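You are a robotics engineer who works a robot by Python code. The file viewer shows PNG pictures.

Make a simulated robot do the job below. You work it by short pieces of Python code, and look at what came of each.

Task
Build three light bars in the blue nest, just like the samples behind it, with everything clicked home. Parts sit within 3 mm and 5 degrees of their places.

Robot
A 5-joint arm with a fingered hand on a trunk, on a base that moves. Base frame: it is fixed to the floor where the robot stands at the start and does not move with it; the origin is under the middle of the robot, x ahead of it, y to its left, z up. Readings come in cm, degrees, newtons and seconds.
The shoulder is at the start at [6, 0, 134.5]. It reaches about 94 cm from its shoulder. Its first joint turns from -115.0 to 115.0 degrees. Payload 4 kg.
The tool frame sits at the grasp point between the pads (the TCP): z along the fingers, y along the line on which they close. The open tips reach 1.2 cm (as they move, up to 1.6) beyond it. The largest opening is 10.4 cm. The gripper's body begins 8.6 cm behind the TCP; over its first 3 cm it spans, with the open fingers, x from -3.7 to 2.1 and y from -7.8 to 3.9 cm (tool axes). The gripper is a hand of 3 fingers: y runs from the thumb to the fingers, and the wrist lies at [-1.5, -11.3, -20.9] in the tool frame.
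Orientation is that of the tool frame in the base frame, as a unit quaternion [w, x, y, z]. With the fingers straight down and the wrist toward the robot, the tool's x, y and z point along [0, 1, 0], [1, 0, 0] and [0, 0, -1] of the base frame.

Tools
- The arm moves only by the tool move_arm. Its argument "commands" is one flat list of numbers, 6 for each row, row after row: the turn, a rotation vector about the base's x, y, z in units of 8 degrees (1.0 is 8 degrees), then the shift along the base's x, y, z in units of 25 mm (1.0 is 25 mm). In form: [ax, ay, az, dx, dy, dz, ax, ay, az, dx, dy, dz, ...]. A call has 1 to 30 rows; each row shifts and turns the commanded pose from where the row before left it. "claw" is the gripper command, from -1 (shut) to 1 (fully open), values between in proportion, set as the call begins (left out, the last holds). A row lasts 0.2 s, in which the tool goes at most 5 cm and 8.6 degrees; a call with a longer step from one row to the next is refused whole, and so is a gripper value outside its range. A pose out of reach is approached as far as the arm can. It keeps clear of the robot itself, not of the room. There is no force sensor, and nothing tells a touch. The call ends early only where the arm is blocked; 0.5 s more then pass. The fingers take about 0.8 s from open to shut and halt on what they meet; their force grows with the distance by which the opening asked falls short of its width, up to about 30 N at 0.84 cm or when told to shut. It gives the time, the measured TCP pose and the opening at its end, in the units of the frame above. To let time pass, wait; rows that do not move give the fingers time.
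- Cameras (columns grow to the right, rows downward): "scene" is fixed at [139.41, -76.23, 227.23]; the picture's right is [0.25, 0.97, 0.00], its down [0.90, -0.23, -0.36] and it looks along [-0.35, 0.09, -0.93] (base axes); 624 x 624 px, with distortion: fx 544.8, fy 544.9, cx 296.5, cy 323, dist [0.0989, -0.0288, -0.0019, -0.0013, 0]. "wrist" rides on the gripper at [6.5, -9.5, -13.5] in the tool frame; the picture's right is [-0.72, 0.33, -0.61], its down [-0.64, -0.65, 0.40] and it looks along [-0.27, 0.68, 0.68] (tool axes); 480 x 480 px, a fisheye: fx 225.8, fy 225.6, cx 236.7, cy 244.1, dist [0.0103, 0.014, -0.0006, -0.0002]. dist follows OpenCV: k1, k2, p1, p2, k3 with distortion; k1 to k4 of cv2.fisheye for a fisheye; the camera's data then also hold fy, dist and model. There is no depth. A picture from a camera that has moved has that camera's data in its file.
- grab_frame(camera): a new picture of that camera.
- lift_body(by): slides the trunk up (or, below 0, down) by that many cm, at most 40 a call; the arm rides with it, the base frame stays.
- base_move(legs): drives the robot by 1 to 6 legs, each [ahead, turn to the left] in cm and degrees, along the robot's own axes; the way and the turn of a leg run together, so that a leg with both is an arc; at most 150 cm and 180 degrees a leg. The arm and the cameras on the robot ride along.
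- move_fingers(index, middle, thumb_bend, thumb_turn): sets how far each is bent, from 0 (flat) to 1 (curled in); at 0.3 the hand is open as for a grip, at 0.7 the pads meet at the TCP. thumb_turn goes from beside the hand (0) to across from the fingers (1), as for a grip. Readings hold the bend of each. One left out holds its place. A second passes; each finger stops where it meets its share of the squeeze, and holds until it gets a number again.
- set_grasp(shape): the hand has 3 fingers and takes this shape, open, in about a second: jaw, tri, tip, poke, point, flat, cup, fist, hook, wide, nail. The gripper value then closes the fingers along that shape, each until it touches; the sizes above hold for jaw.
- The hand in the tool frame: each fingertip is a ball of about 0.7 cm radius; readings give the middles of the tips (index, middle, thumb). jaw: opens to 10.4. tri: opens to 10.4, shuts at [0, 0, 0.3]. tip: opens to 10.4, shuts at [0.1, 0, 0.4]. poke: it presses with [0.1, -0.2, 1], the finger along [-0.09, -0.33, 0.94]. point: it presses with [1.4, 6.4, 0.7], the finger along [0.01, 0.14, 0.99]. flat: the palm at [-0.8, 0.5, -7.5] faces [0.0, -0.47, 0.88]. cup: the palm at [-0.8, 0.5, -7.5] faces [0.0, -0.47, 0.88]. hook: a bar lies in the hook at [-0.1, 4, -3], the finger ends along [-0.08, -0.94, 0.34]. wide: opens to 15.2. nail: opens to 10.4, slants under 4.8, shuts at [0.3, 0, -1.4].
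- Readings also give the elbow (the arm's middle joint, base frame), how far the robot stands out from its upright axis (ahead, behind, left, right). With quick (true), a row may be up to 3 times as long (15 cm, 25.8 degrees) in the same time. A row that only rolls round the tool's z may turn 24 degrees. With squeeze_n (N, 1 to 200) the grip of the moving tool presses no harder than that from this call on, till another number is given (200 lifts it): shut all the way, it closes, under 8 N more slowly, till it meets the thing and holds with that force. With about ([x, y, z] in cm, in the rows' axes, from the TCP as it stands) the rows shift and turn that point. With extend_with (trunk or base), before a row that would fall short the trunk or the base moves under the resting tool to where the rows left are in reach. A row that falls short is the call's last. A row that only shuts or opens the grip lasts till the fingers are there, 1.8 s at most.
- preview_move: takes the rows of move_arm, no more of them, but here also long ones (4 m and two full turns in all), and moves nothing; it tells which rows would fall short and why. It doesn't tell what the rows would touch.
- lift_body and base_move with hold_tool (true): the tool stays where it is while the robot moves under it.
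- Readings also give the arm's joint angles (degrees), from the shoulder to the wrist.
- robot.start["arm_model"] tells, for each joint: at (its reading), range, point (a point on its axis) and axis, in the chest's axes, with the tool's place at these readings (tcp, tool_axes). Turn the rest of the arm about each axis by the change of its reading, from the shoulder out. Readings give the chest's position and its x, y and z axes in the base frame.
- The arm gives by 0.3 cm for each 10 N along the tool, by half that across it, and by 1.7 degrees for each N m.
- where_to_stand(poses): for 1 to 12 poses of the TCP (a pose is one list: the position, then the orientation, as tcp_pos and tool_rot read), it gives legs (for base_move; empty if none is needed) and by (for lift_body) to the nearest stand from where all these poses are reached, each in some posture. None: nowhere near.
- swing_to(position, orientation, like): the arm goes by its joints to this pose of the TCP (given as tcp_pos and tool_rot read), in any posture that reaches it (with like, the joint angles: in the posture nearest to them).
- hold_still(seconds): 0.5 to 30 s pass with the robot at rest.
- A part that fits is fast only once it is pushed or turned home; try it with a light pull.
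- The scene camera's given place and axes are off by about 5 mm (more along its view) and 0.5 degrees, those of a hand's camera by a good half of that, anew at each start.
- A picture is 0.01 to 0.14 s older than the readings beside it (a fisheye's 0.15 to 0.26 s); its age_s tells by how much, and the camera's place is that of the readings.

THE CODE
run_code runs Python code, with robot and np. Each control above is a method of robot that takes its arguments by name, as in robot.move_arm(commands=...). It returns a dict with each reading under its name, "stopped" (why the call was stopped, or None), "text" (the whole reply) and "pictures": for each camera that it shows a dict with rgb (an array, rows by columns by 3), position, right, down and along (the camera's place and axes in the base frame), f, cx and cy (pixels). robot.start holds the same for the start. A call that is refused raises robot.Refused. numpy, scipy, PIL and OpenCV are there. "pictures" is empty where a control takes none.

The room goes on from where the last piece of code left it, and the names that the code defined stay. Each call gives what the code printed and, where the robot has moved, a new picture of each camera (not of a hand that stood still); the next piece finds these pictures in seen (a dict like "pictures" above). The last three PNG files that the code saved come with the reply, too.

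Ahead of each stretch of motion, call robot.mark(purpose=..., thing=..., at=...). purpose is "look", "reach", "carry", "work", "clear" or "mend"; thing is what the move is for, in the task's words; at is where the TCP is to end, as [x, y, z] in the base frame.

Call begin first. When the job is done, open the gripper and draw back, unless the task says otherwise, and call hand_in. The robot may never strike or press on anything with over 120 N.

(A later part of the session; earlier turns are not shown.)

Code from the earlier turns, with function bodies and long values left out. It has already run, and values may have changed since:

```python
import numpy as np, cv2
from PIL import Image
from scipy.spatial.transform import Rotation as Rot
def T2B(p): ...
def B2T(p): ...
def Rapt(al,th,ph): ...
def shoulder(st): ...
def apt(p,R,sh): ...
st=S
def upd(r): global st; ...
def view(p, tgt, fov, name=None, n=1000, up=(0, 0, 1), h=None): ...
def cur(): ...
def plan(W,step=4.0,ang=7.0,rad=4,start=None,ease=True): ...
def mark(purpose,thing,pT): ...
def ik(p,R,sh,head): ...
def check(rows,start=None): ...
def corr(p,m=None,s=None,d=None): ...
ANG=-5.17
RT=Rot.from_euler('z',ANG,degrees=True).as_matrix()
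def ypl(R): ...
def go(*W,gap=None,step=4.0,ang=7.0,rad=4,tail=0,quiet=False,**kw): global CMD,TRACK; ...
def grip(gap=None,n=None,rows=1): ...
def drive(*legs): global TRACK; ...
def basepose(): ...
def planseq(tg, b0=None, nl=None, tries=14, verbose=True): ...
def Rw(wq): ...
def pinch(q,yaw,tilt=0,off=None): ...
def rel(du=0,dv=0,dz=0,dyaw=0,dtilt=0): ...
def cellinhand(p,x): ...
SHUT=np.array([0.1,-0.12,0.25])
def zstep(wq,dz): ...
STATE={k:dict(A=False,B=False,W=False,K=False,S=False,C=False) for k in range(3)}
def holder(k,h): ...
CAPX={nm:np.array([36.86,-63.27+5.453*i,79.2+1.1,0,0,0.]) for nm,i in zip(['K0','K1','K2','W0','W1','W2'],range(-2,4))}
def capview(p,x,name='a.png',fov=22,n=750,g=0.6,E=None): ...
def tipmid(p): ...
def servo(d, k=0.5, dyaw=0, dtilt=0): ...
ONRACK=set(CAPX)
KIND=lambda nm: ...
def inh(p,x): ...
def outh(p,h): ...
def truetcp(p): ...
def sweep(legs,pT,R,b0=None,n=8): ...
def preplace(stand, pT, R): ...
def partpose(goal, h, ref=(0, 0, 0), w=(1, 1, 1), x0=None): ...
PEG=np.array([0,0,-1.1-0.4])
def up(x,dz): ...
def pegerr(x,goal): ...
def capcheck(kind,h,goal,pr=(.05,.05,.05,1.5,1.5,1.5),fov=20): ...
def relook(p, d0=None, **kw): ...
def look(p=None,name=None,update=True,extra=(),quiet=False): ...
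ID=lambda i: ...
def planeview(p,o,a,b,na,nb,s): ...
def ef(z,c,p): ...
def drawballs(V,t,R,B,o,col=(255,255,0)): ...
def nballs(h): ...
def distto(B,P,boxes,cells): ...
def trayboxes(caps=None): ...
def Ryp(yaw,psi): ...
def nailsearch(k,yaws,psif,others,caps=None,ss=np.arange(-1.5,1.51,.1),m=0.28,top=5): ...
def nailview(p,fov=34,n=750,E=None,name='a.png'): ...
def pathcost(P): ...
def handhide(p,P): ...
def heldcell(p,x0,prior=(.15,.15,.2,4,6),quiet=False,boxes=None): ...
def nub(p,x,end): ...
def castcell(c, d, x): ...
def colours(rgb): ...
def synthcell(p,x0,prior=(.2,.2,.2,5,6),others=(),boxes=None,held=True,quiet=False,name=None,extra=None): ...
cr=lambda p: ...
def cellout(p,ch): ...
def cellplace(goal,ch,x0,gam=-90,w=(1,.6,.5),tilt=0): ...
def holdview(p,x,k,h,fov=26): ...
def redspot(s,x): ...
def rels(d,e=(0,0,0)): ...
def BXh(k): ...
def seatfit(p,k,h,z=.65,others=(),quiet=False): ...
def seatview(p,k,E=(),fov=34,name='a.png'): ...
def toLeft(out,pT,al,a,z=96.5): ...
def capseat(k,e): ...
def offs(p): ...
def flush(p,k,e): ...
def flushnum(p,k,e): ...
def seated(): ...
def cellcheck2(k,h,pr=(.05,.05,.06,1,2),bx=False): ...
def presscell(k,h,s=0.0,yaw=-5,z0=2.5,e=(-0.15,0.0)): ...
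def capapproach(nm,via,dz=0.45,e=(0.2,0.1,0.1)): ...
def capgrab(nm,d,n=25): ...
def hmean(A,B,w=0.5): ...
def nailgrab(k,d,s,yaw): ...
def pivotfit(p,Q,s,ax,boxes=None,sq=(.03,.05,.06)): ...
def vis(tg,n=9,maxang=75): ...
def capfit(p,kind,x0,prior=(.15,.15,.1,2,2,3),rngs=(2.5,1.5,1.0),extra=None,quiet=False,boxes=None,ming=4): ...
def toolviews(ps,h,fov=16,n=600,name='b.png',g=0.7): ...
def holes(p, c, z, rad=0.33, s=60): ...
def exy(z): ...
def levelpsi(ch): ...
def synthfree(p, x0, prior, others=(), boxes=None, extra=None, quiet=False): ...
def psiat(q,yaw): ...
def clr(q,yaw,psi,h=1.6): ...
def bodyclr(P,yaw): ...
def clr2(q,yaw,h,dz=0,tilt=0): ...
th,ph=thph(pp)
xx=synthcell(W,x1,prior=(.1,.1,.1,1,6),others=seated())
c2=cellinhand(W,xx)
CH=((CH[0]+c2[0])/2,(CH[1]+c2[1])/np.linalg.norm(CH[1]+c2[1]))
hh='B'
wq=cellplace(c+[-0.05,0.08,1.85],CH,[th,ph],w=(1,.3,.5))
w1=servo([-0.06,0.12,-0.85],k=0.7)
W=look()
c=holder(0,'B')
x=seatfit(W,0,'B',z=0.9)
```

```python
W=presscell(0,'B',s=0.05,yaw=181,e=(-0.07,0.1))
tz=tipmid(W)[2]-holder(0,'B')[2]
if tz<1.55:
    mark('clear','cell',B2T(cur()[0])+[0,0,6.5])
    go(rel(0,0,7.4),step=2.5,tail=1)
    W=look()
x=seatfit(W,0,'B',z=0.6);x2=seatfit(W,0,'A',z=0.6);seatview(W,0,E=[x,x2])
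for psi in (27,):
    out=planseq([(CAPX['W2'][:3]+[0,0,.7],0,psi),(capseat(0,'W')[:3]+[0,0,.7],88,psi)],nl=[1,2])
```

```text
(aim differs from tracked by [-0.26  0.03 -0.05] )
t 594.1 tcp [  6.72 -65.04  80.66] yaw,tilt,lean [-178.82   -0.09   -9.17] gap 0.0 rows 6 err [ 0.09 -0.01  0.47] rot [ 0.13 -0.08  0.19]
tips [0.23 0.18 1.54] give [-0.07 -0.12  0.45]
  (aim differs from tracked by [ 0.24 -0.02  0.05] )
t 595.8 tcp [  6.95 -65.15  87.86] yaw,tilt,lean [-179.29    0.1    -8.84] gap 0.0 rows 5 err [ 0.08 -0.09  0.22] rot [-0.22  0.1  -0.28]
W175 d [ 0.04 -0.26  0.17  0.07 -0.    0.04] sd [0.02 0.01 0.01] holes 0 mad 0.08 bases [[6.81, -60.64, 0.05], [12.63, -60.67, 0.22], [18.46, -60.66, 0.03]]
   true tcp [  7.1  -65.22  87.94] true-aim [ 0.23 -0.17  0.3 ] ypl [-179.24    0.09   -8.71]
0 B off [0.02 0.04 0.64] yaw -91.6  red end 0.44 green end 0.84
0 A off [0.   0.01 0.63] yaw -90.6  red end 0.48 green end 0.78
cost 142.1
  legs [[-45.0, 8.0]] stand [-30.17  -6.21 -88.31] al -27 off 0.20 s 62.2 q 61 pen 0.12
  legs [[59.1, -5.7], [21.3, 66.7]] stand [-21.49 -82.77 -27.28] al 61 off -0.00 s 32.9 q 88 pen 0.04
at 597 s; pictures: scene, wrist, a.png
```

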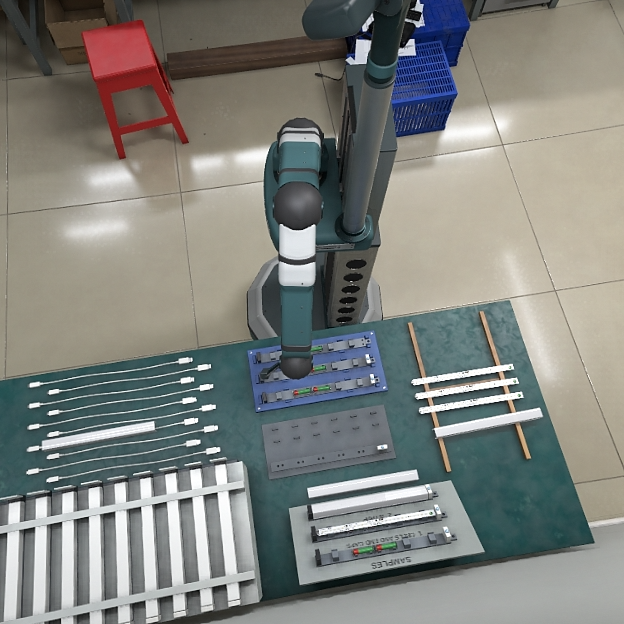

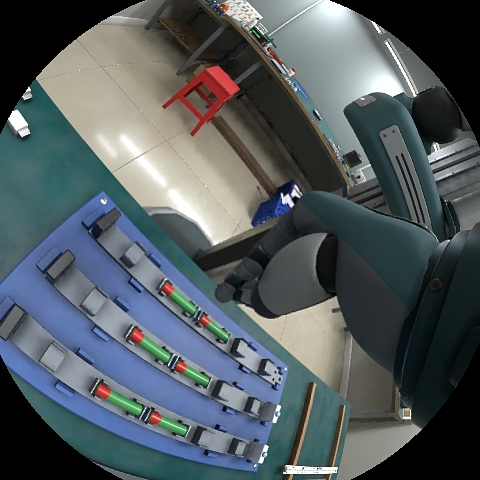

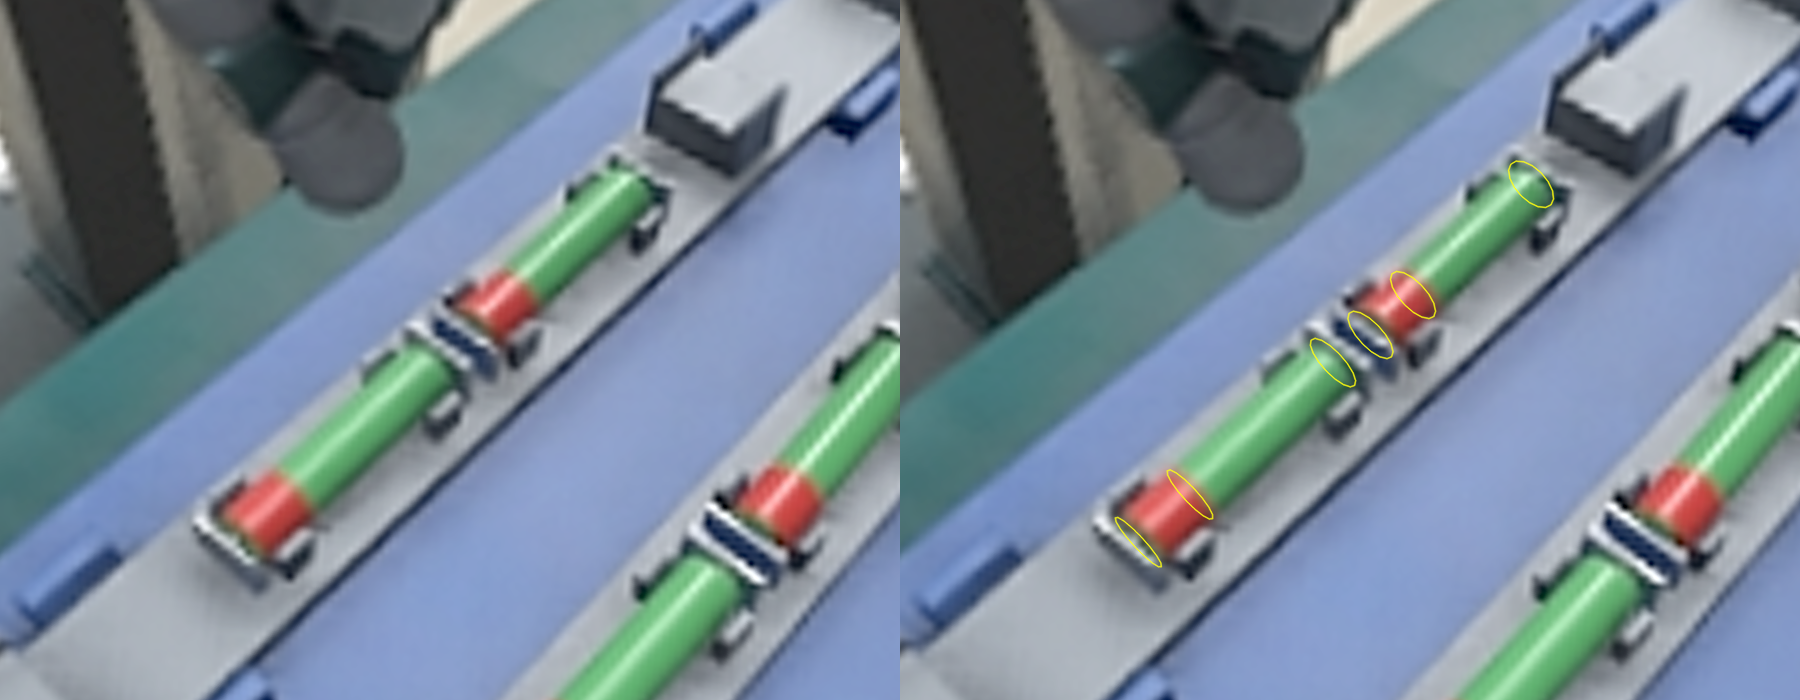

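```python
for i in ('W118','W149','W174','W175'):
    p=ID(i);print(i,p['st']['fingertips'],p['st']['bend'],p['st']['finger_gap'],truetcp(p)[0],tipmid(p))
ims=[]
for i in ('W149','W174','W175'):
    p=ID(i);t,R=truetcp(p);V=view(corr(p),t+R@[0,0,-0.5],26,n=620);ims.append(((V['rgb']/255.)**.6*255).astype(np.uint8))
Image.fromarray(np.hstack(ims)).save('b.png')
```

```text
W118 [[0.17, 0.34, 0.44], [-0.79, -0.27, -5.15], [-0.26, -0.57, 0.31]] [0.7, 0.95, 0.7, 1.0] 0.0 [ 12.37 -59.43  81.13] [ 12.49 -59.28  80.79]
W149 [[0.25, 0.2, 0.37], [-0.85, -0.52, -5.33], [-0.17, -0.74, 0.25]] [0.7, 0.97, 0.7, 1.0] 0.01 [  6.65 -59.29  81.21] [  6.91 -59.27  80.9 ]
W174 [[0.35, -1.14, -0.15], [-0.83, -0.35, -5.38], [-0.67, 0.65, -0.38]] [0.75, 0.97, 0.76, 1.0] 0.0 [  6.8  -65.18  80.69] [  7.04 -65.06  80.97]
W175 [[0.4, -0.81, -0.01], [-0.91, -0.21, -5.25], [-0.76, 0.26, -0.06]] [0.73, 0.96, 0.72, 1.0] 0.0 [  7.1  -65.22  87.94] [  7.38 -65.05  88.01]
at 597 s; pictures: b.png
```

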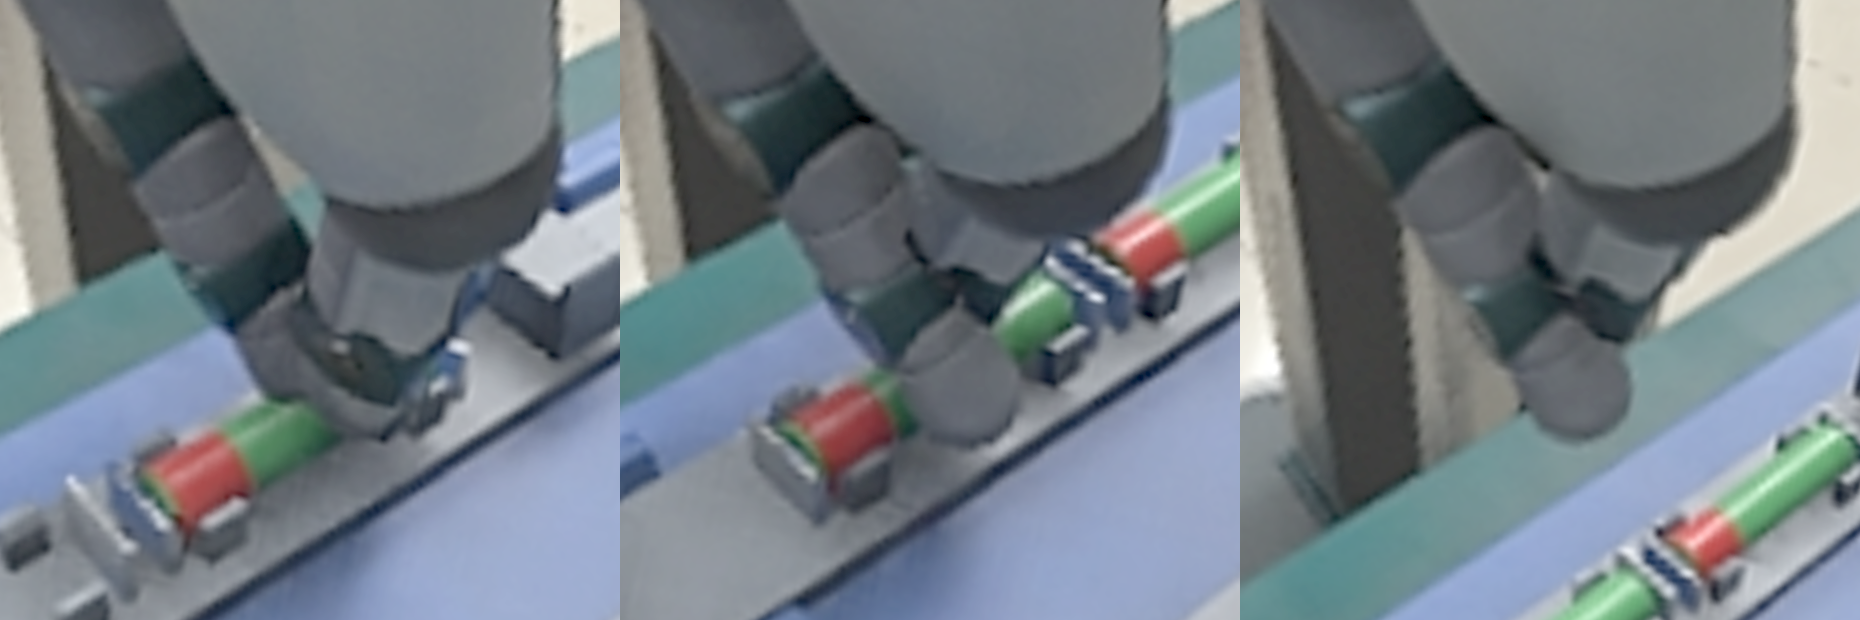

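```python
c=holder(0,'B');mark('mend','cell',c+[0,0,1.7])
w1=pinch(c+[-0.07,0.15,2.3],182.5,0,off=SHUT);w2=pinch(c+[-0.07,0.15,0.42],182.5,0,off=SHUT)
go(zstep(w1,1.5),w1,gap=1.6,step=2,rad=0.5,squeeze_n=25,tail=1)
grip(n=25)
f=np.array(st['fingertips'])
if f[0][1]-f[2][1]>0.8:
    go(w2,step=0.5,tail=1)
    W=look(quiet=True);print('tips',tipmid(W)-c,'give',offs(W),st['fingertips'])
    x=seatfit(W,0,'B',z=0.6);seatview(W,0,E=[x])
```

```text
t 598.1 tcp [  6.65 -65.27  82.32] yaw,tilt,lean [-177.74    0.18  -10.3 ] gap 1.47 rows 5 err [ 0.02 -0.21  0.33] rot [-0.01  0.18 -0.24]
t 599.2 tcp [  6.66 -65.26  82.36] [-177.76    0.02  -10.15] gap 0.0 bend [0.7, 0.94, 0.7, 1.0] tips [[0.08, 0.47, 0.45], [-0.88, -0.43, -4.91], [0.0, -0.42, 0.28]]
t 600.9 tcp [  6.77 -65.23  81.14] yaw,tilt,lean [-177.93   -0.05  -10.23] gap 0.0 rows 6 err [ 0.13 -0.17  1.03] rot [-0.07 -0.05 -0.43]
tips [-0.2   0.14  1.47] give [ 0.19 -0.27  1.08] [[0.06, 0.65, 0.4], [-0.84, -0.38, -5.19], [-0.38, -0.27, 0.23]]
0 B off [0.02 0.01 0.61] yaw -90.7  red end 0.50 green end 0.72
at 601 s; pictures: scene, wrist, a.png
```

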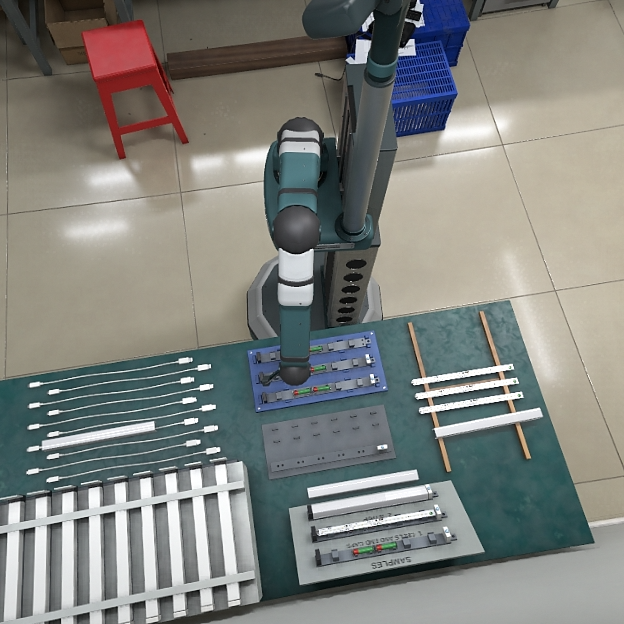

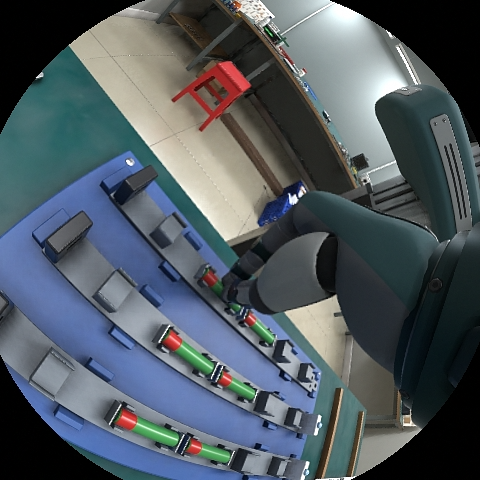

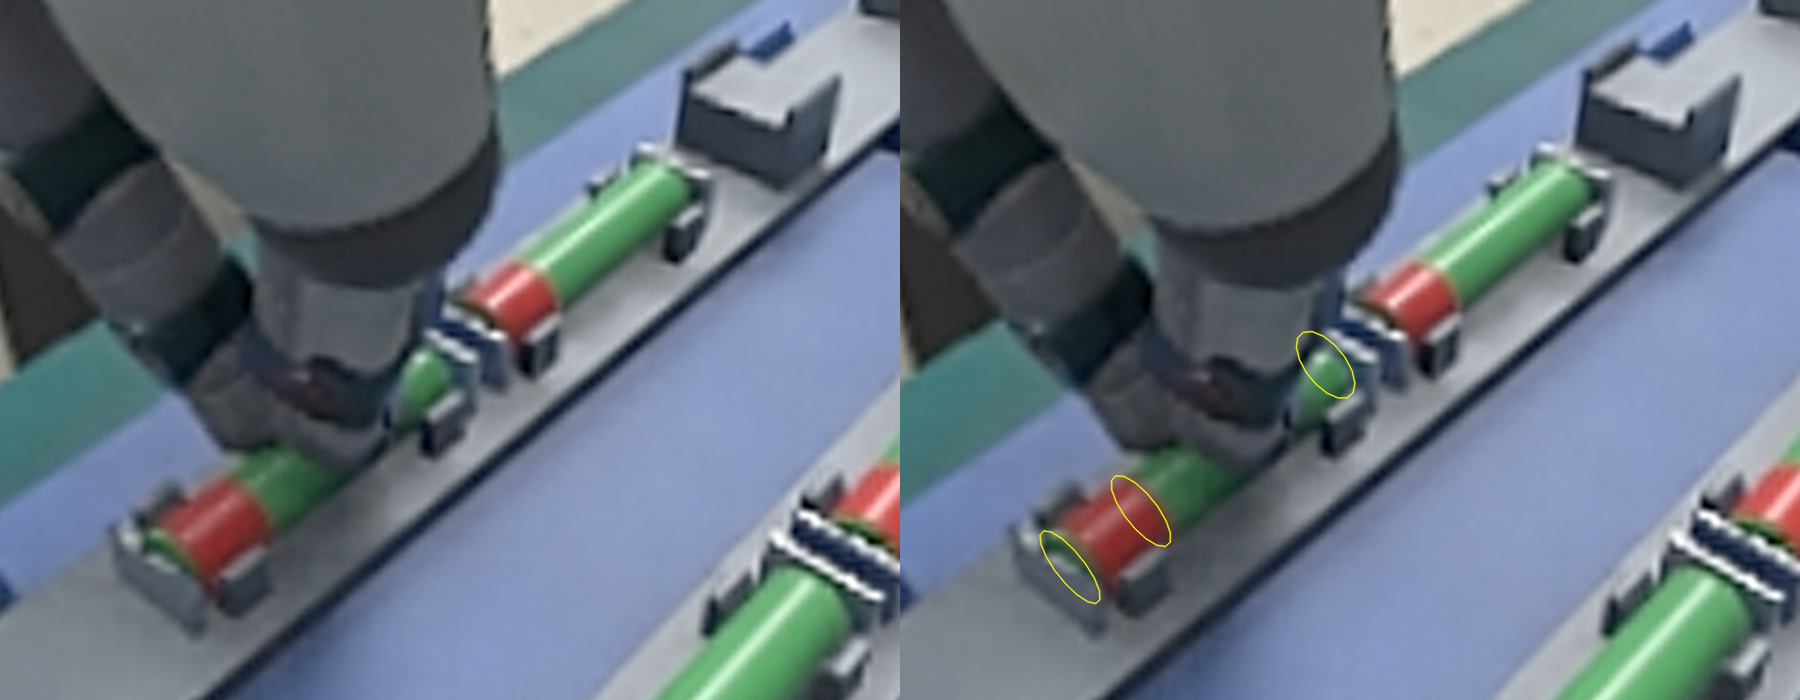

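```python
mark('clear','cell',B2T(cur()[0])+[0,0,6.5])
go(rel(0,0,7.6),step=2.5,quiet=True)
nm='W2';q=CAPX[nm][:3]+[0,0,0.5]
out=planseq([(CAPX[nm][:3]+[0,0,.7],0,27),(capseat(0,'W')[:3]+[0,0,.7],88,27),(np.array([20.7,-20.6,79.5]),0,0)],nl=[1,2,2])
S_=sweep(out[0][0],B2T(cur()[0]),RT.T@cur()[1]);print(S_[:,2:].min(0))
mark('reach','white end cap',q)
drive(*out[0][0]);print(basepose(),B2T(cur()[0]))
Ws3=look(update=False,quiet=True)
wq=pinch(q+[-0.1,0,0.9]-np.array([0.1,0.1,-0.1]),0,5);print(np.round(wq,2))
p0=B2T(cur()[0])
WP=[[p0[0]+7,p0[1]-7,93,-30,-120],[25,-36.5,94,0,-50],[34,-45,89,wq[3],wq[4]],zstep(wq,2.6),wq]
rows,end=plan(WP,4,8.2,3);Q=check(rows);print(len(rows));print(np.round(Q[::5]))
```

```text
cost 223.5
  legs [[-44.9, 8.2]] stand [-30.18  -6.21 -88.17] al -27 off 0.19 s 62.2 q 61 pen 0.11
  legs [[58.9, -5.9], [21.4, 66.5]] stand [-21.45 -82.64 -27.5 ] al 61 off -0.03 s 32.7 q 88 pen 0.14
  legs [[-19.6, -40.0], [-53.9, -19.6]] stand [-46.19 -16.17 -87.11] al 0 off 0.06 s 55.2 q 87 pen 0.00
[16.59 24.21  3.58]
t 605.4 tcpT [ 10.18 -14.4   87.93] al,th,ph,off [  -2.94  -38.55 -163.41   -0.  ] gap 0.0 shT [-29.98 -11.91 118.44] head -88.43 q [-85.4, 52.6, 0.0, 94.0, 0.0, 71.8, 163.4]
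[-30.04  -5.95 -88.43] [ 10.18 -14.4   87.93]
[ 36.7  -46.86  82.12  48.09  34.6 ]
27
[[-84.  52.  93.  73. 158.]
 [-72.  51.  81.  73. 110.]
 [-63.  53.  74.  60.  66.]
 [-61.  55.  72.  40.  28.]
 [-61.  56.  77.  15.  -7.]
 [-61.  71.  66.  -5. -35.]]
at 605 s; pictures: scene, wrist
```

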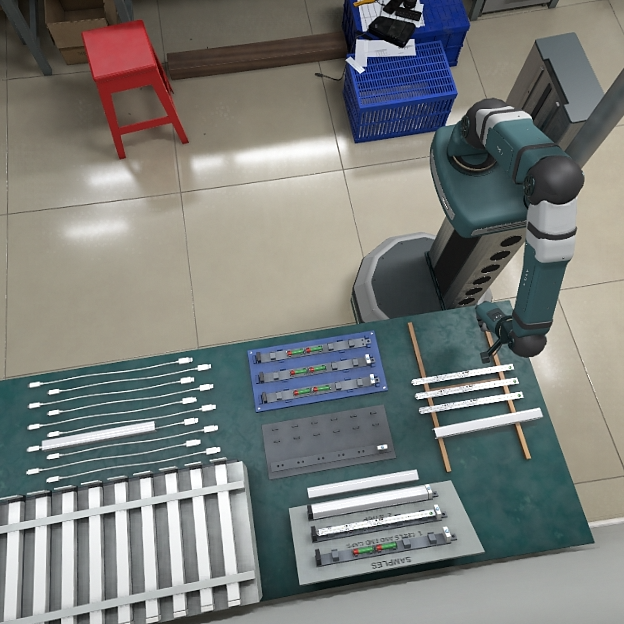

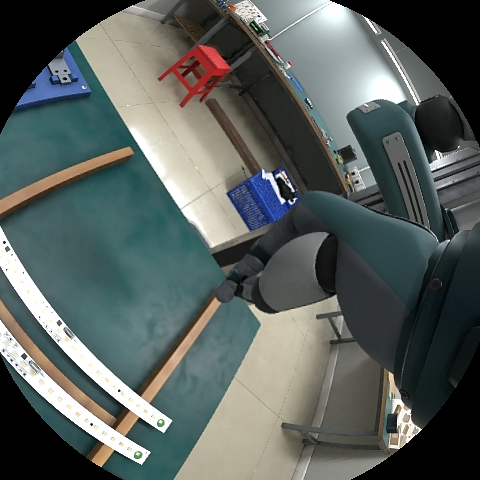

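```python
go(*WP,gap=2.6,tail=2,rad=3,ang=8.2,squeeze_n=30)
W=look();x=capfit(W,KIND(nm),CAPX[nm],prior=(.07,.07,.03,2,2,3));capview(W,x);d=np.r_[x[:2]+[-0.07,0.1],x[2]+0.4+0.25]-truetcp(W)[0];print('to go',d,st['fingertips'])
```

```text
t 611.4 tcp [ 36.62 -46.98  82.28] yaw,tilt,lean [  0.03   4.89 -25.23] gap 2.5 rows 29 err [-0.08 -0.12  0.16] rot [-0.13  0.11  0.02]
W178 d [0.11 0.22 0.11 0.04 0.   0.05] sd [0.02 0.02 0.02] holes 0 mad 0.05 bases [[6.82, -60.64, 0.01], [12.64, -60.68, 0.22], [18.44, -60.68, -0.02]]
   true tcp [ 36.83 -46.76  82.46] true-aim [0.13 0.09 0.33] ypl [  0.03   4.83 -25.1 ]
cap [ 36.86 -46.93  80.31   0.74   0.42   1.09] sd [0.03 0.03 0.02 0.82 0.87 0.87] n 46 mad 0.09
to go [-0.04 -0.07 -1.5 ] [[-0.02, 2.02, 0.4], [-0.95, -0.36, -4.71], [-0.03, -2.04, 0.33]]
at 611 s; pictures: scene, wrist, a.png
```

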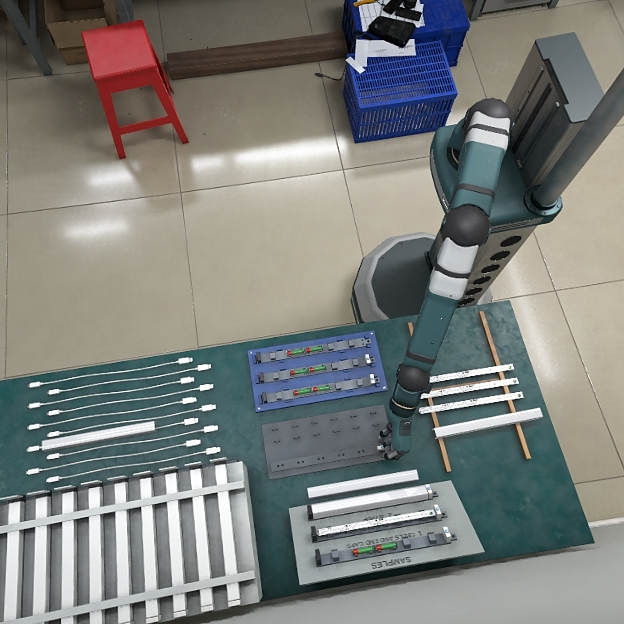

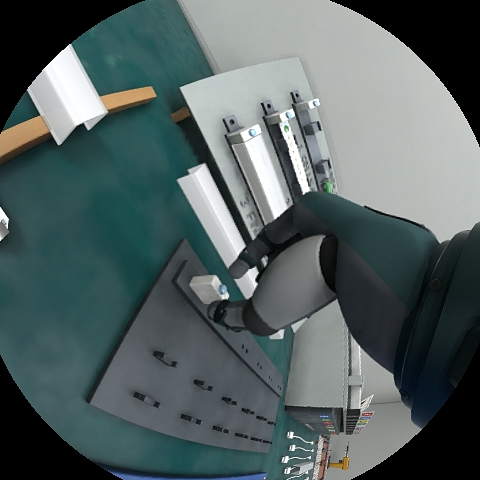

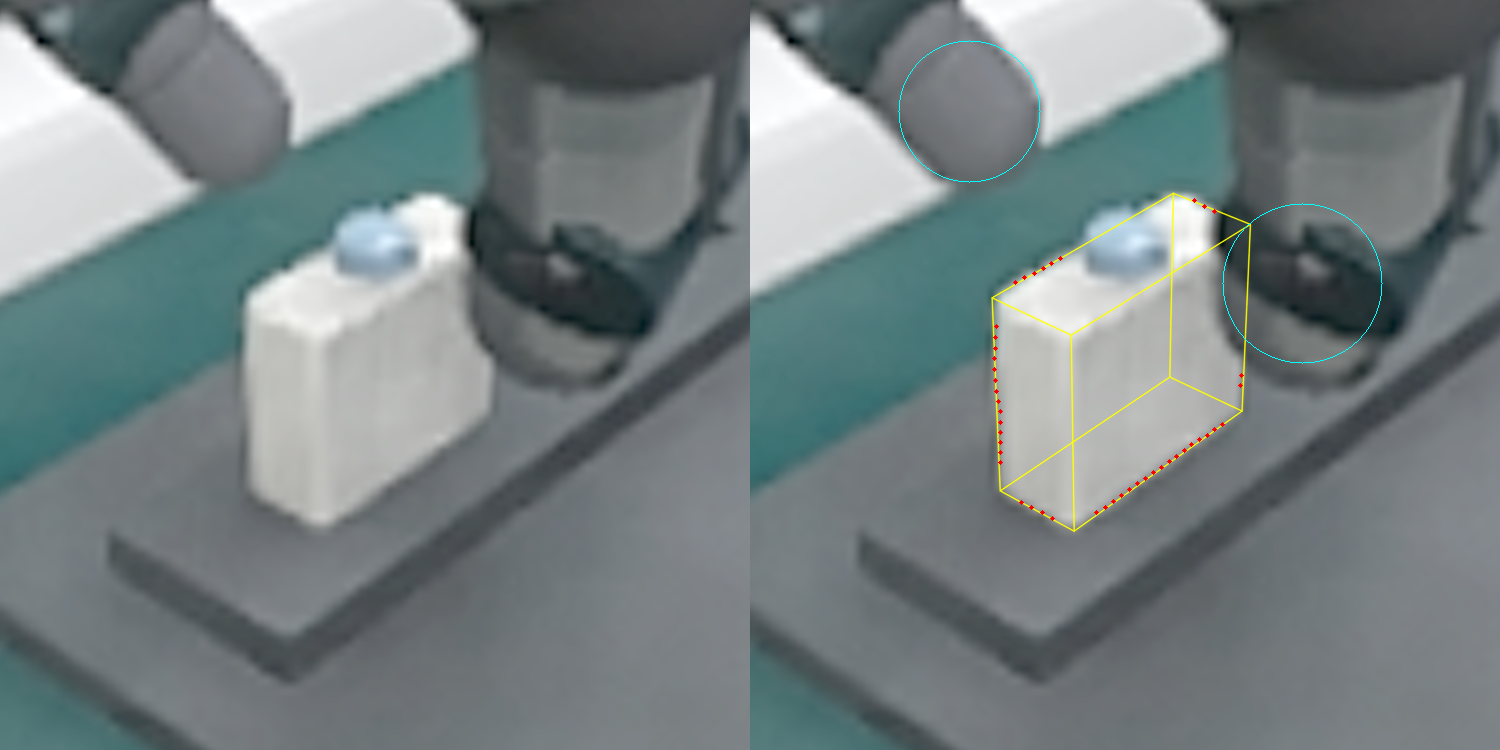

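```python
W,x,H0=capgrab(nm,d);P0=W
ONRACK.discard(nm);k=0
a=apt(*cur(),shoulder(st));psi=ypl(cur()[1])[0]-(a[0]-ANG);print(a,psi,x)
pT=capseat(k,'W')[:3]+[0,0,.7]
out=planseq([(pT,88.5,psi)],nl=[2])
q,S_=toLeft(out,pT,88.5-psi,a)
# the same with the shoulder farther from the cap
for L in (0,4,8):
    b=np.array(out[0][1]);b[:2]-=L*np.array([np.cos(np.radians(61)),np.sin(np.radians(61))]);h=np.radians(b[2]);sh=np.r_[b[:2]+6*np.array([np.cos(h),np.sin(h)]),118.5]
    print(L,b,ik(T2B(pT),RT@Rapt(88.5-psi,a[1],a[2]),T2B(sh),b[2]+ANG))
```

```text
t 612.2 tcp [ 36.54 -47.16  80.93] yaw,tilt,lean [ -0.15   4.84 -25.15] gap 2.5 rows 2 err [-0.12 -0.24  0.3 ] rot [-0.03  0.16 -0.15]
t 613.9 tcp [ 36.56 -47.17  80.93] [ -0.15   4.84 -25.15] gap 0.53 bend [0.68, 0.97, 0.68, 1.0] tips [[0.06, 0.86, 0.37], [-0.88, -0.25, -5.5], [0.0, -0.89, 0.26]]
W179 d [ 0.25  0.19  0.    0.07 -0.05 -0.01] sd [0.02 0.02 0.03] holes 0 mad 0.04 bases [[6.82, -60.64, 0.01], [12.64, -60.68, 0.22], [18.44, -60.68, -0.02]]
   true tcp [ 36.77 -46.89  80.9 ] true-aim [0.1  0.02 0.27] ypl [ -0.07   4.89 -25.13]
cap [ 36.92 -46.92  80.41  -0.38   1.1    0.37] sd [0.03 0.03 0.03 1.04 1.13 1.65] n 34 mad 0.13
tips [-0.14 -0.08  0.19] in hand [0.19 0.11 0.46]
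[-32.45  47.97  34.72  -0.04] 27.132132114364172 [ 36.92 -46.92  80.41  -0.38   1.1    0.37]
cost 96.7
  legs [[59.6, -5.4], [21.3, 66.9]] stand [-21.27 -82.97 -26.91] al 61 off -0.00 s 32.9 q 88 pen 0.04
[ 16.13 -12.88  96.5 ] max u 16.3 [17.8  28.41 12.25]
0 [-21.27 -82.97 -26.91] [-88.26  53.92 129.83 -51.7  -34.73]
4 [-23.21 -86.47 -26.91] [-88.22  54.6  123.01 -45.57 -34.76]
8 [-25.15 -89.97 -26.91] [-88.19  55.99 115.71 -39.66 -34.78]
at 614 s; pictures: scene, wrist, a.png
```

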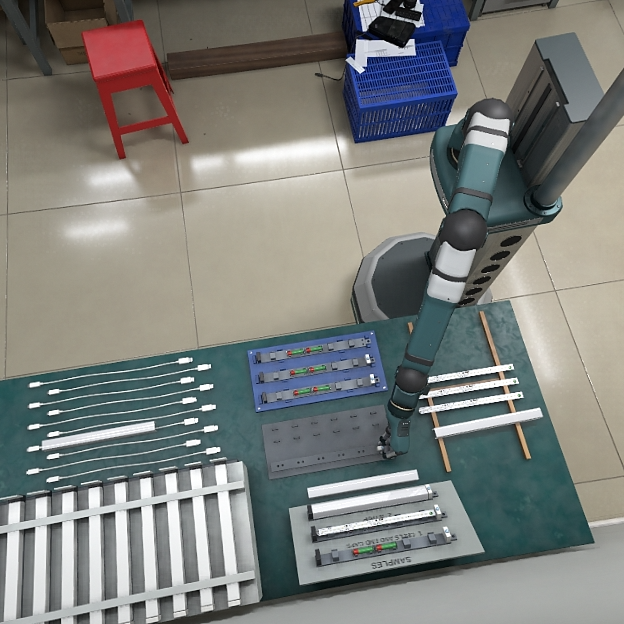

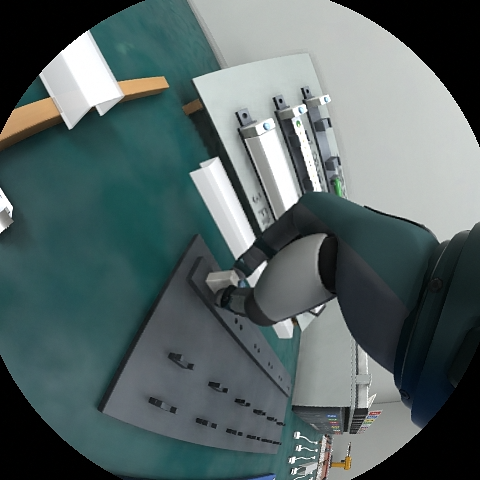

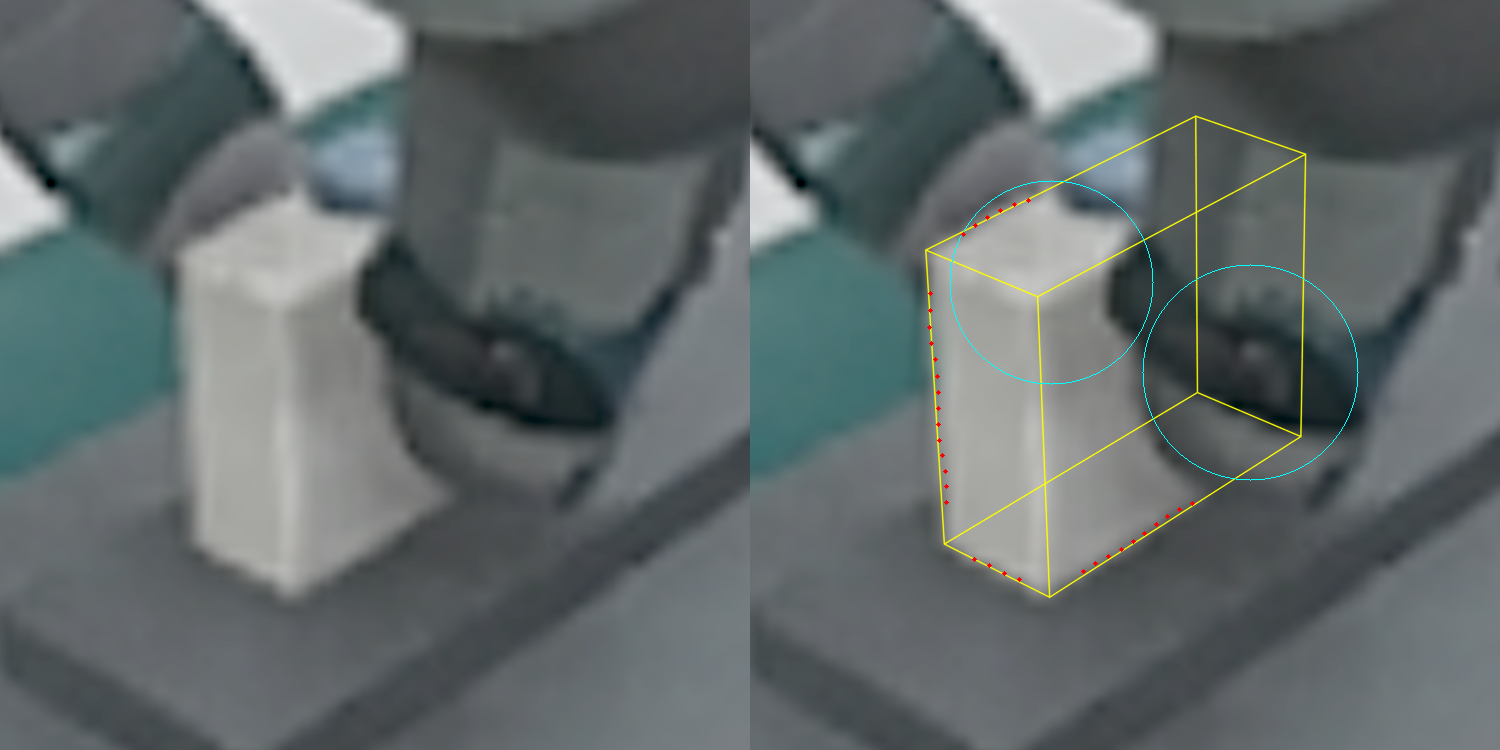

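```python
q,S_=toLeft(out,pT,88.5-psi,a,z=90)
mark('carry','white end cap',pT)
w1=rel(0,0,1.1)
go(w1,step=0.6,quiet=True)
go(zstep(w1,6),[(q[0]+w1[0])/2+2,(q[1]+w1[1])/2,91,a[1],a[2]],list(q)+[a[1],a[2]],rad=5)
drive(*out[0][0]);print(basepose(),B2T(cur()[0]),ypl(cur()[1]),st['finger_gap'])
W1_=look(update=False);x=capfit(W1_,'white',outh(W1_,H0),prior=(.05,.05,.05,2,2,2));H1=inh(W1_,x);print(H0[0],H1[0],np.degrees(Rot.from_matrix(H1[1]@H0[1].T).as_rotvec()))
toolviews([P0,W1_],H0)
wq=partpose(up(capseat(k,'W'),0.95),hmean(H0,H1),PEG);print(np.round(wq,2),partpose.err,ypl(RT@Rw(wq)))
```

```text
[ 16.13 -12.88  90.  ] max u 16.3 [17.63 27.35  5.75]
t 618.7 tcp [ 16.09 -12.76  90.23] yaw,tilt,lean [ 27.14   4.54 -25.01] gap 0.6 rows 13 err [-0.05  0.12  0.23] rot [-0.04  0.34  0.23]
t 624.9 tcpT [  7.65 -47.72  90.35] al,th,ph,off [58.62 47.55 34.91  0.22] gap 0.61 shT [-16.94 -86.7  118.37] head -29.63 q [-88.3, 36.3, 0.0, 136.7, 0.0, -40.7, -34.7]
[-22.07 -83.77 -29.63] [  7.65 -47.72  90.35] [ 86.05   4.49 -24.92] 0.61
W180 d [ 0.09 -0.12 -0.25  0.11  0.04 -0.19] sd [0.01 0.04 0.03] holes 4 mad 0.08 bases [[6.85, -60.54, 0.01], [12.63, -60.54, 0.32], [18.4, -60.68, 0.0]]
   true tcp [  7.64 -47.73  90.17] true-aim [ 0.03  0.05 -0.07] ypl [ 85.93   4.72 -25.08]
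   base 1 seems moved by [-0.01  0.14  0.    0.    0.    0.1 ]
cap [  7.63 -47.57  89.67  -1.97   1.77  86.19] sd [0.03 0.03 0.03 1.45 1.67 1.77] n 24 mad 0.19
[0.19 0.11 0.46] [0.23 0.11 0.45] [ 1.1   0.1  -0.31]
[  6.77 -45.82  82.03  49.31  35.1 ] [-0.66 -1.18 -1.4 ] [ 88.36   5.91 -26.  ]
at 625 s; pictures: scene, wrist, b.png
```

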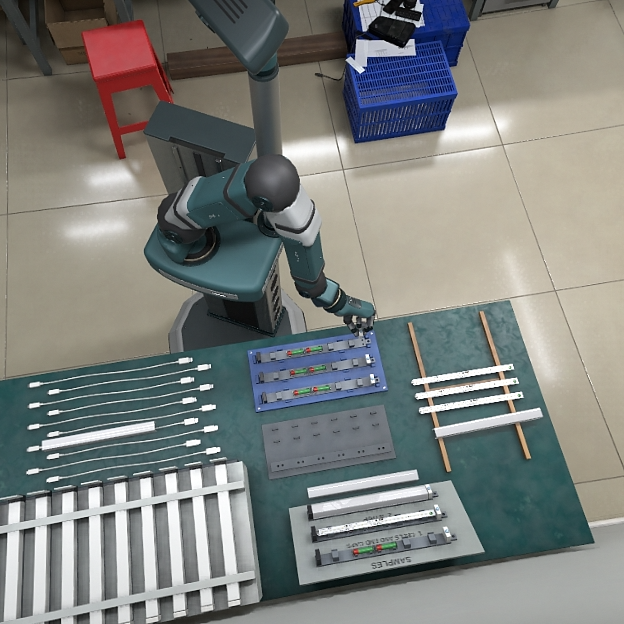

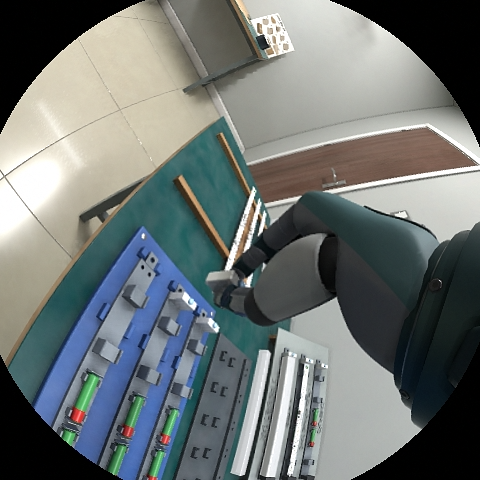

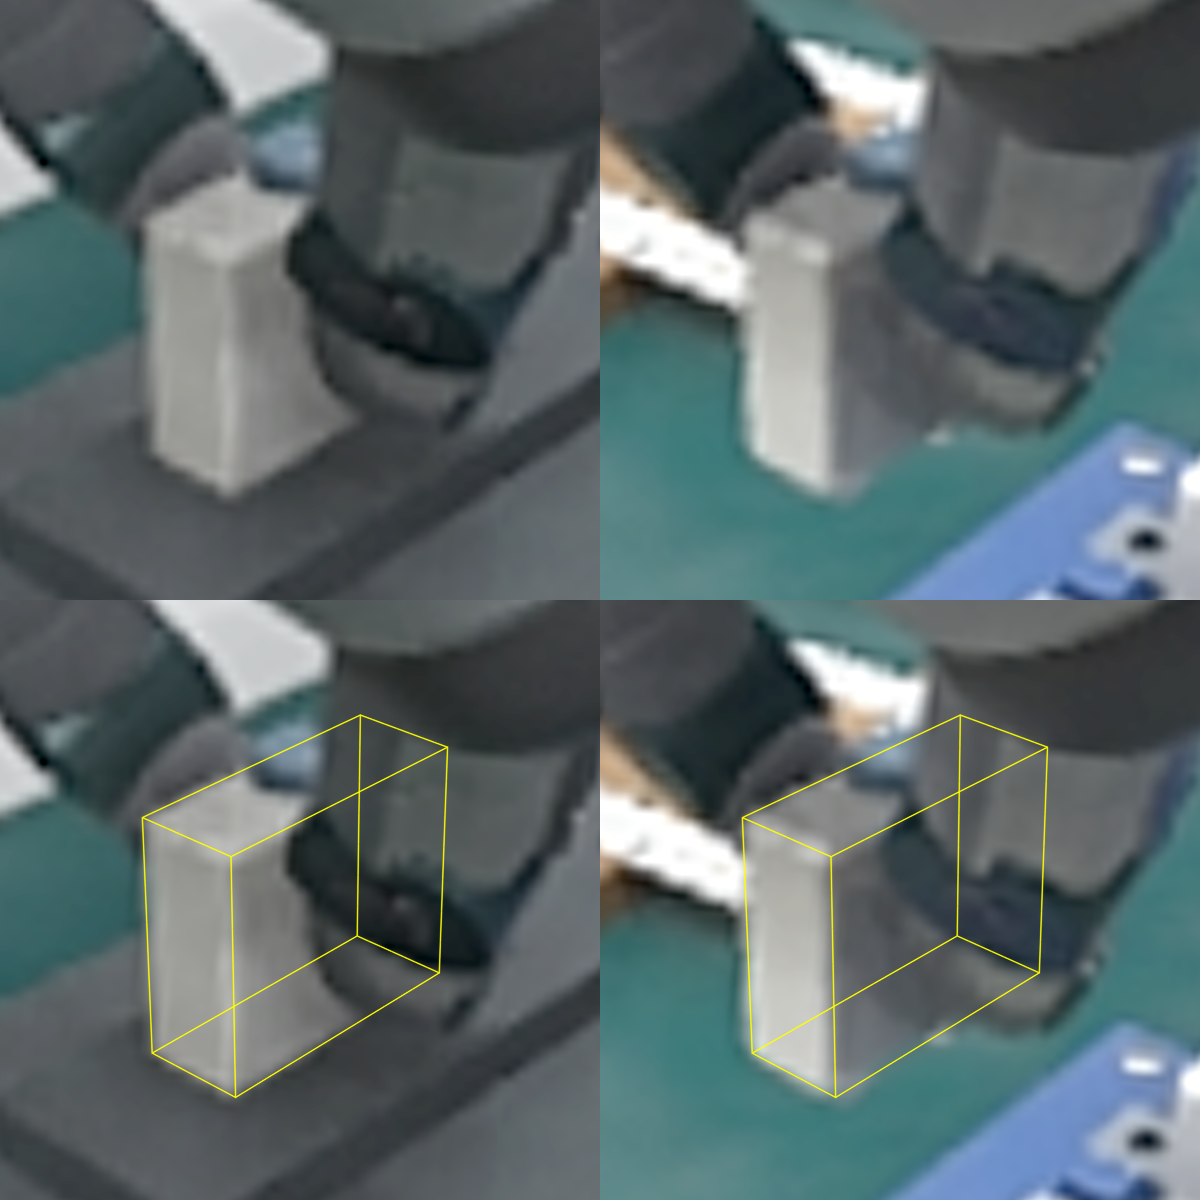

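```python
H1=hmean(H0,H1,0.6);g=capseat(k,'W');hc=[g[:2]+[-.6,0],g[:2]+[.6,0]]
h1=holes(W1_,hc,79.43);print('holes',h1-g[:2])
wq=partpose(up(g,0.9)+[0.0,0.0,0,0,0,0],H1,PEG);print(np.round(wq,2),partpose.err,ypl(RT@Rw(wq)))
go(zstep(wq,3),wq,tail=2,rad=2,step=3)
STATE[k]['W']=True
W,x,e=capcheck('white',H1,lambda:capseat(k,'W'),pr=(.04,.04,.04,1.5,1.5,1.5),fov=18);print(pegerr(outh(W,H1),capseat(k,'W')))
g=capseat(k,'W');print('holes',holes(W,hc,79.43)-g[:2],h1-g[:2])
```

```text
holes [[-0.58  0.1 ]
 [ 0.62  0.1 ]]
[  6.77 -45.82  81.98  49.41  35.09] [-0.67 -1.2  -1.44] [ 88.35   6.01 -26.04]
t 626.7 tcp [  6.85 -45.74  81.92] yaw,tilt,lean [ 88.33   6.07 -26.2 ] gap 0.61 rows 6 err [ 0.08  0.08 -0.06] rot [ 0.06 -0.17 -0.03]
W181 d [ 0.07  0.02 -0.08  0.08 -0.04 -0.12] sd [0.02 0.04 0.03] holes 0 mad 0.12 bases [[6.82, -60.62, 0.02], [12.6, -60.68, 0.24], [18.38, -60.68, 0.05]]
   true tcp [  6.97 -45.63  81.86] true-aim [ 0.21  0.19 -0.12] ypl [ 88.31   6.19 -26.25]
cap [  6.98 -45.45  81.38  -0.1   -1.06  88.14] sd [0.03 0.03 0.02 0.94 1.35 1.36] n 25 mad 0.13
peg err [0.18 0.23 0.39] rot [ 0.61 -0.74 -1.87] moved in hand [-0.    0.02 -0.01] gap 0.61
(array([0.2 , 0.18, 0.38]), array([-0.5 , -1.42, -1.5 ]))
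holes [[-0.61  0.06]
 [ 0.63  0.05]] [[-0.58  0.09]
 [ 0.62  0.09]]
at 627 s; pictures: scene, wrist, a.png
```

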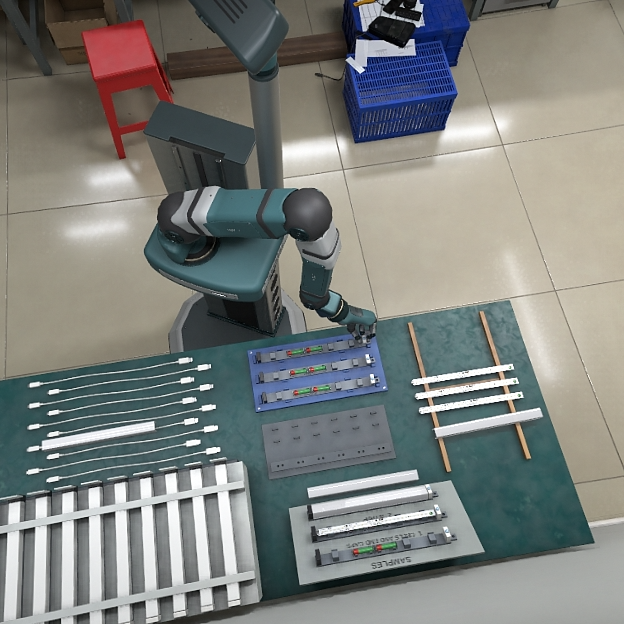

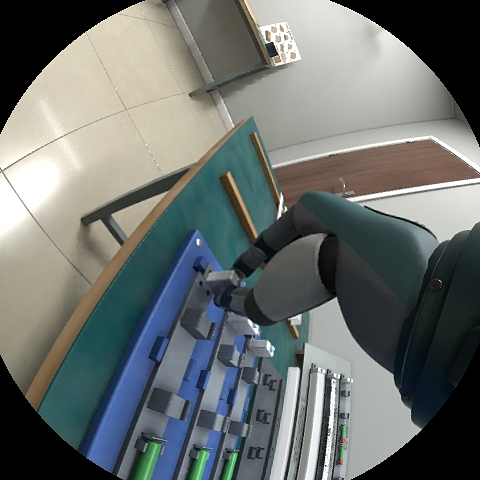

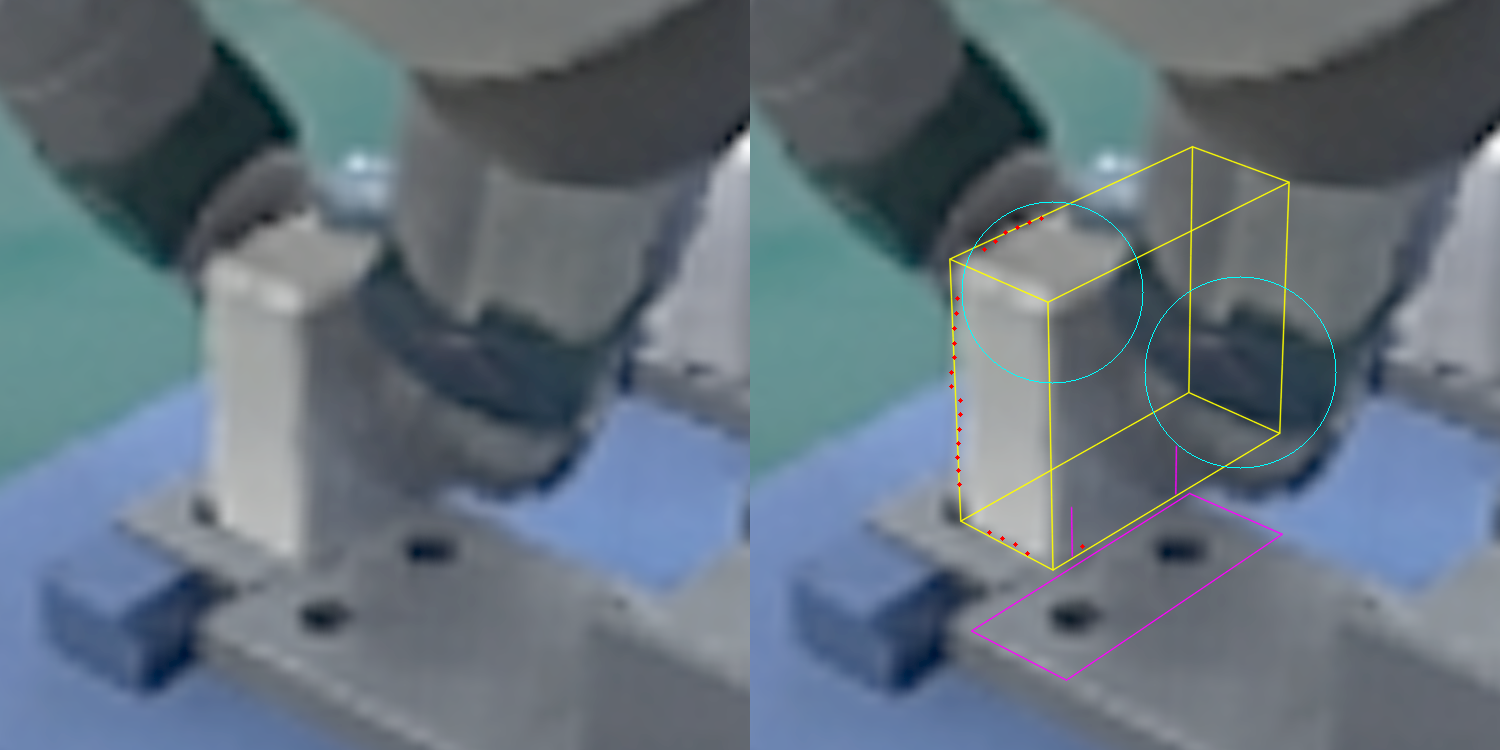

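```python
go(servo([-0.13,-0.13,-0.28],k=0.5),tail=2)
W,x,e=capcheck('white',H1,lambda:capseat(k,'W'),pr=(.04,.04,.04,1.5,1.5,1.5),fov=18);e2=pegerr(outh(W,H1),capseat(k,'W'));print(e2)
em=(e+e2[0])/2
if np.abs(em[:2]-[0.06,0.07]).max()<0.08:
    w1=rel(0.06-em[0],0.07-em[1],-0.05);go(w1,zstep(w1,-0.5),step=0.2,rad=0.05,tail=2)
    W,x,e=capcheck('white',H1,lambda:capseat(k,'W'),pr=(.04,.04,.06,1.5,1.5,1.5),fov=18);print(pegerr(outh(W,H1),capseat(k,'W')))
```

```text
t 627.4 tcp [  6.79 -45.96  81.65] yaw,tilt,lean [ 88.44   6.05 -26.21] gap 0.61 rows 3 err [ 0.11 -0.04 -0.02] rot [ 0.03 -0.25  0.07]
W182 d [ 0.02  0.14 -0.07  0.08 -0.05 -0.09] sd [0.03 0.04 0.02] holes 0 mad 0.13 bases [[6.82, -60.61, 0.04], [12.59, -60.68, 0.22], [18.36, -60.68, 0.06]]
   true tcp [  6.86 -45.79  81.64] true-aim [ 0.18  0.13 -0.03] ypl [ 88.3    6.21 -26.24]
cap [  6.86 -45.61  81.16  -1.22  -0.71  88.52] sd [0.03 0.03 0.02 0.92 1.23 1.31] n 31 mad 0.16
peg err [0.08 0.03 0.17] rot [-0.33 -1.24 -1.5 ] moved in hand [ 0.    0.01 -0.01] gap 0.61
(array([0.09, 0.02, 0.16]), array([-0.48, -1.41, -1.52]))
t 628.7 tcp [  6.69 -45.72  81.22] yaw,tilt,lean [ 88.47   6.16 -26.32] gap 0.61 rows 6 err [0.03 0.14 0.1 ] rot [ 0.14 -0.41  0.09]
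W183 d [-0.08  0.02 -0.1   0.07 -0.06 -0.14] sd [0.03 0.04 0.03] holes 0 mad 0.12 bases [[6.78, -60.65, 0.15], [12.58, -60.68, 0.22], [18.35, -60.68, 0.06]]
   true tcp [  6.79 -45.75  81.12] true-aim [ 0.14  0.11 -0.  ] ypl [ 88.35   6.31 -26.23]
cap [  6.82 -45.58  80.64  -0.57  -1.66  88.66] sd [0.03 0.03 0.03 0.95 1.23 1.32] n 28 mad 0.10
peg err [ 0.08  0.11 -0.35] rot [ 0.7  -1.43 -1.43] moved in hand [-0.01  0.01 -0.  ] gap 0.61
(array([ 0.06,  0.07, -0.36]), array([-0.37, -1.4 , -1.53]))
at 629 s; pictures: scene, wrist, a.png
```

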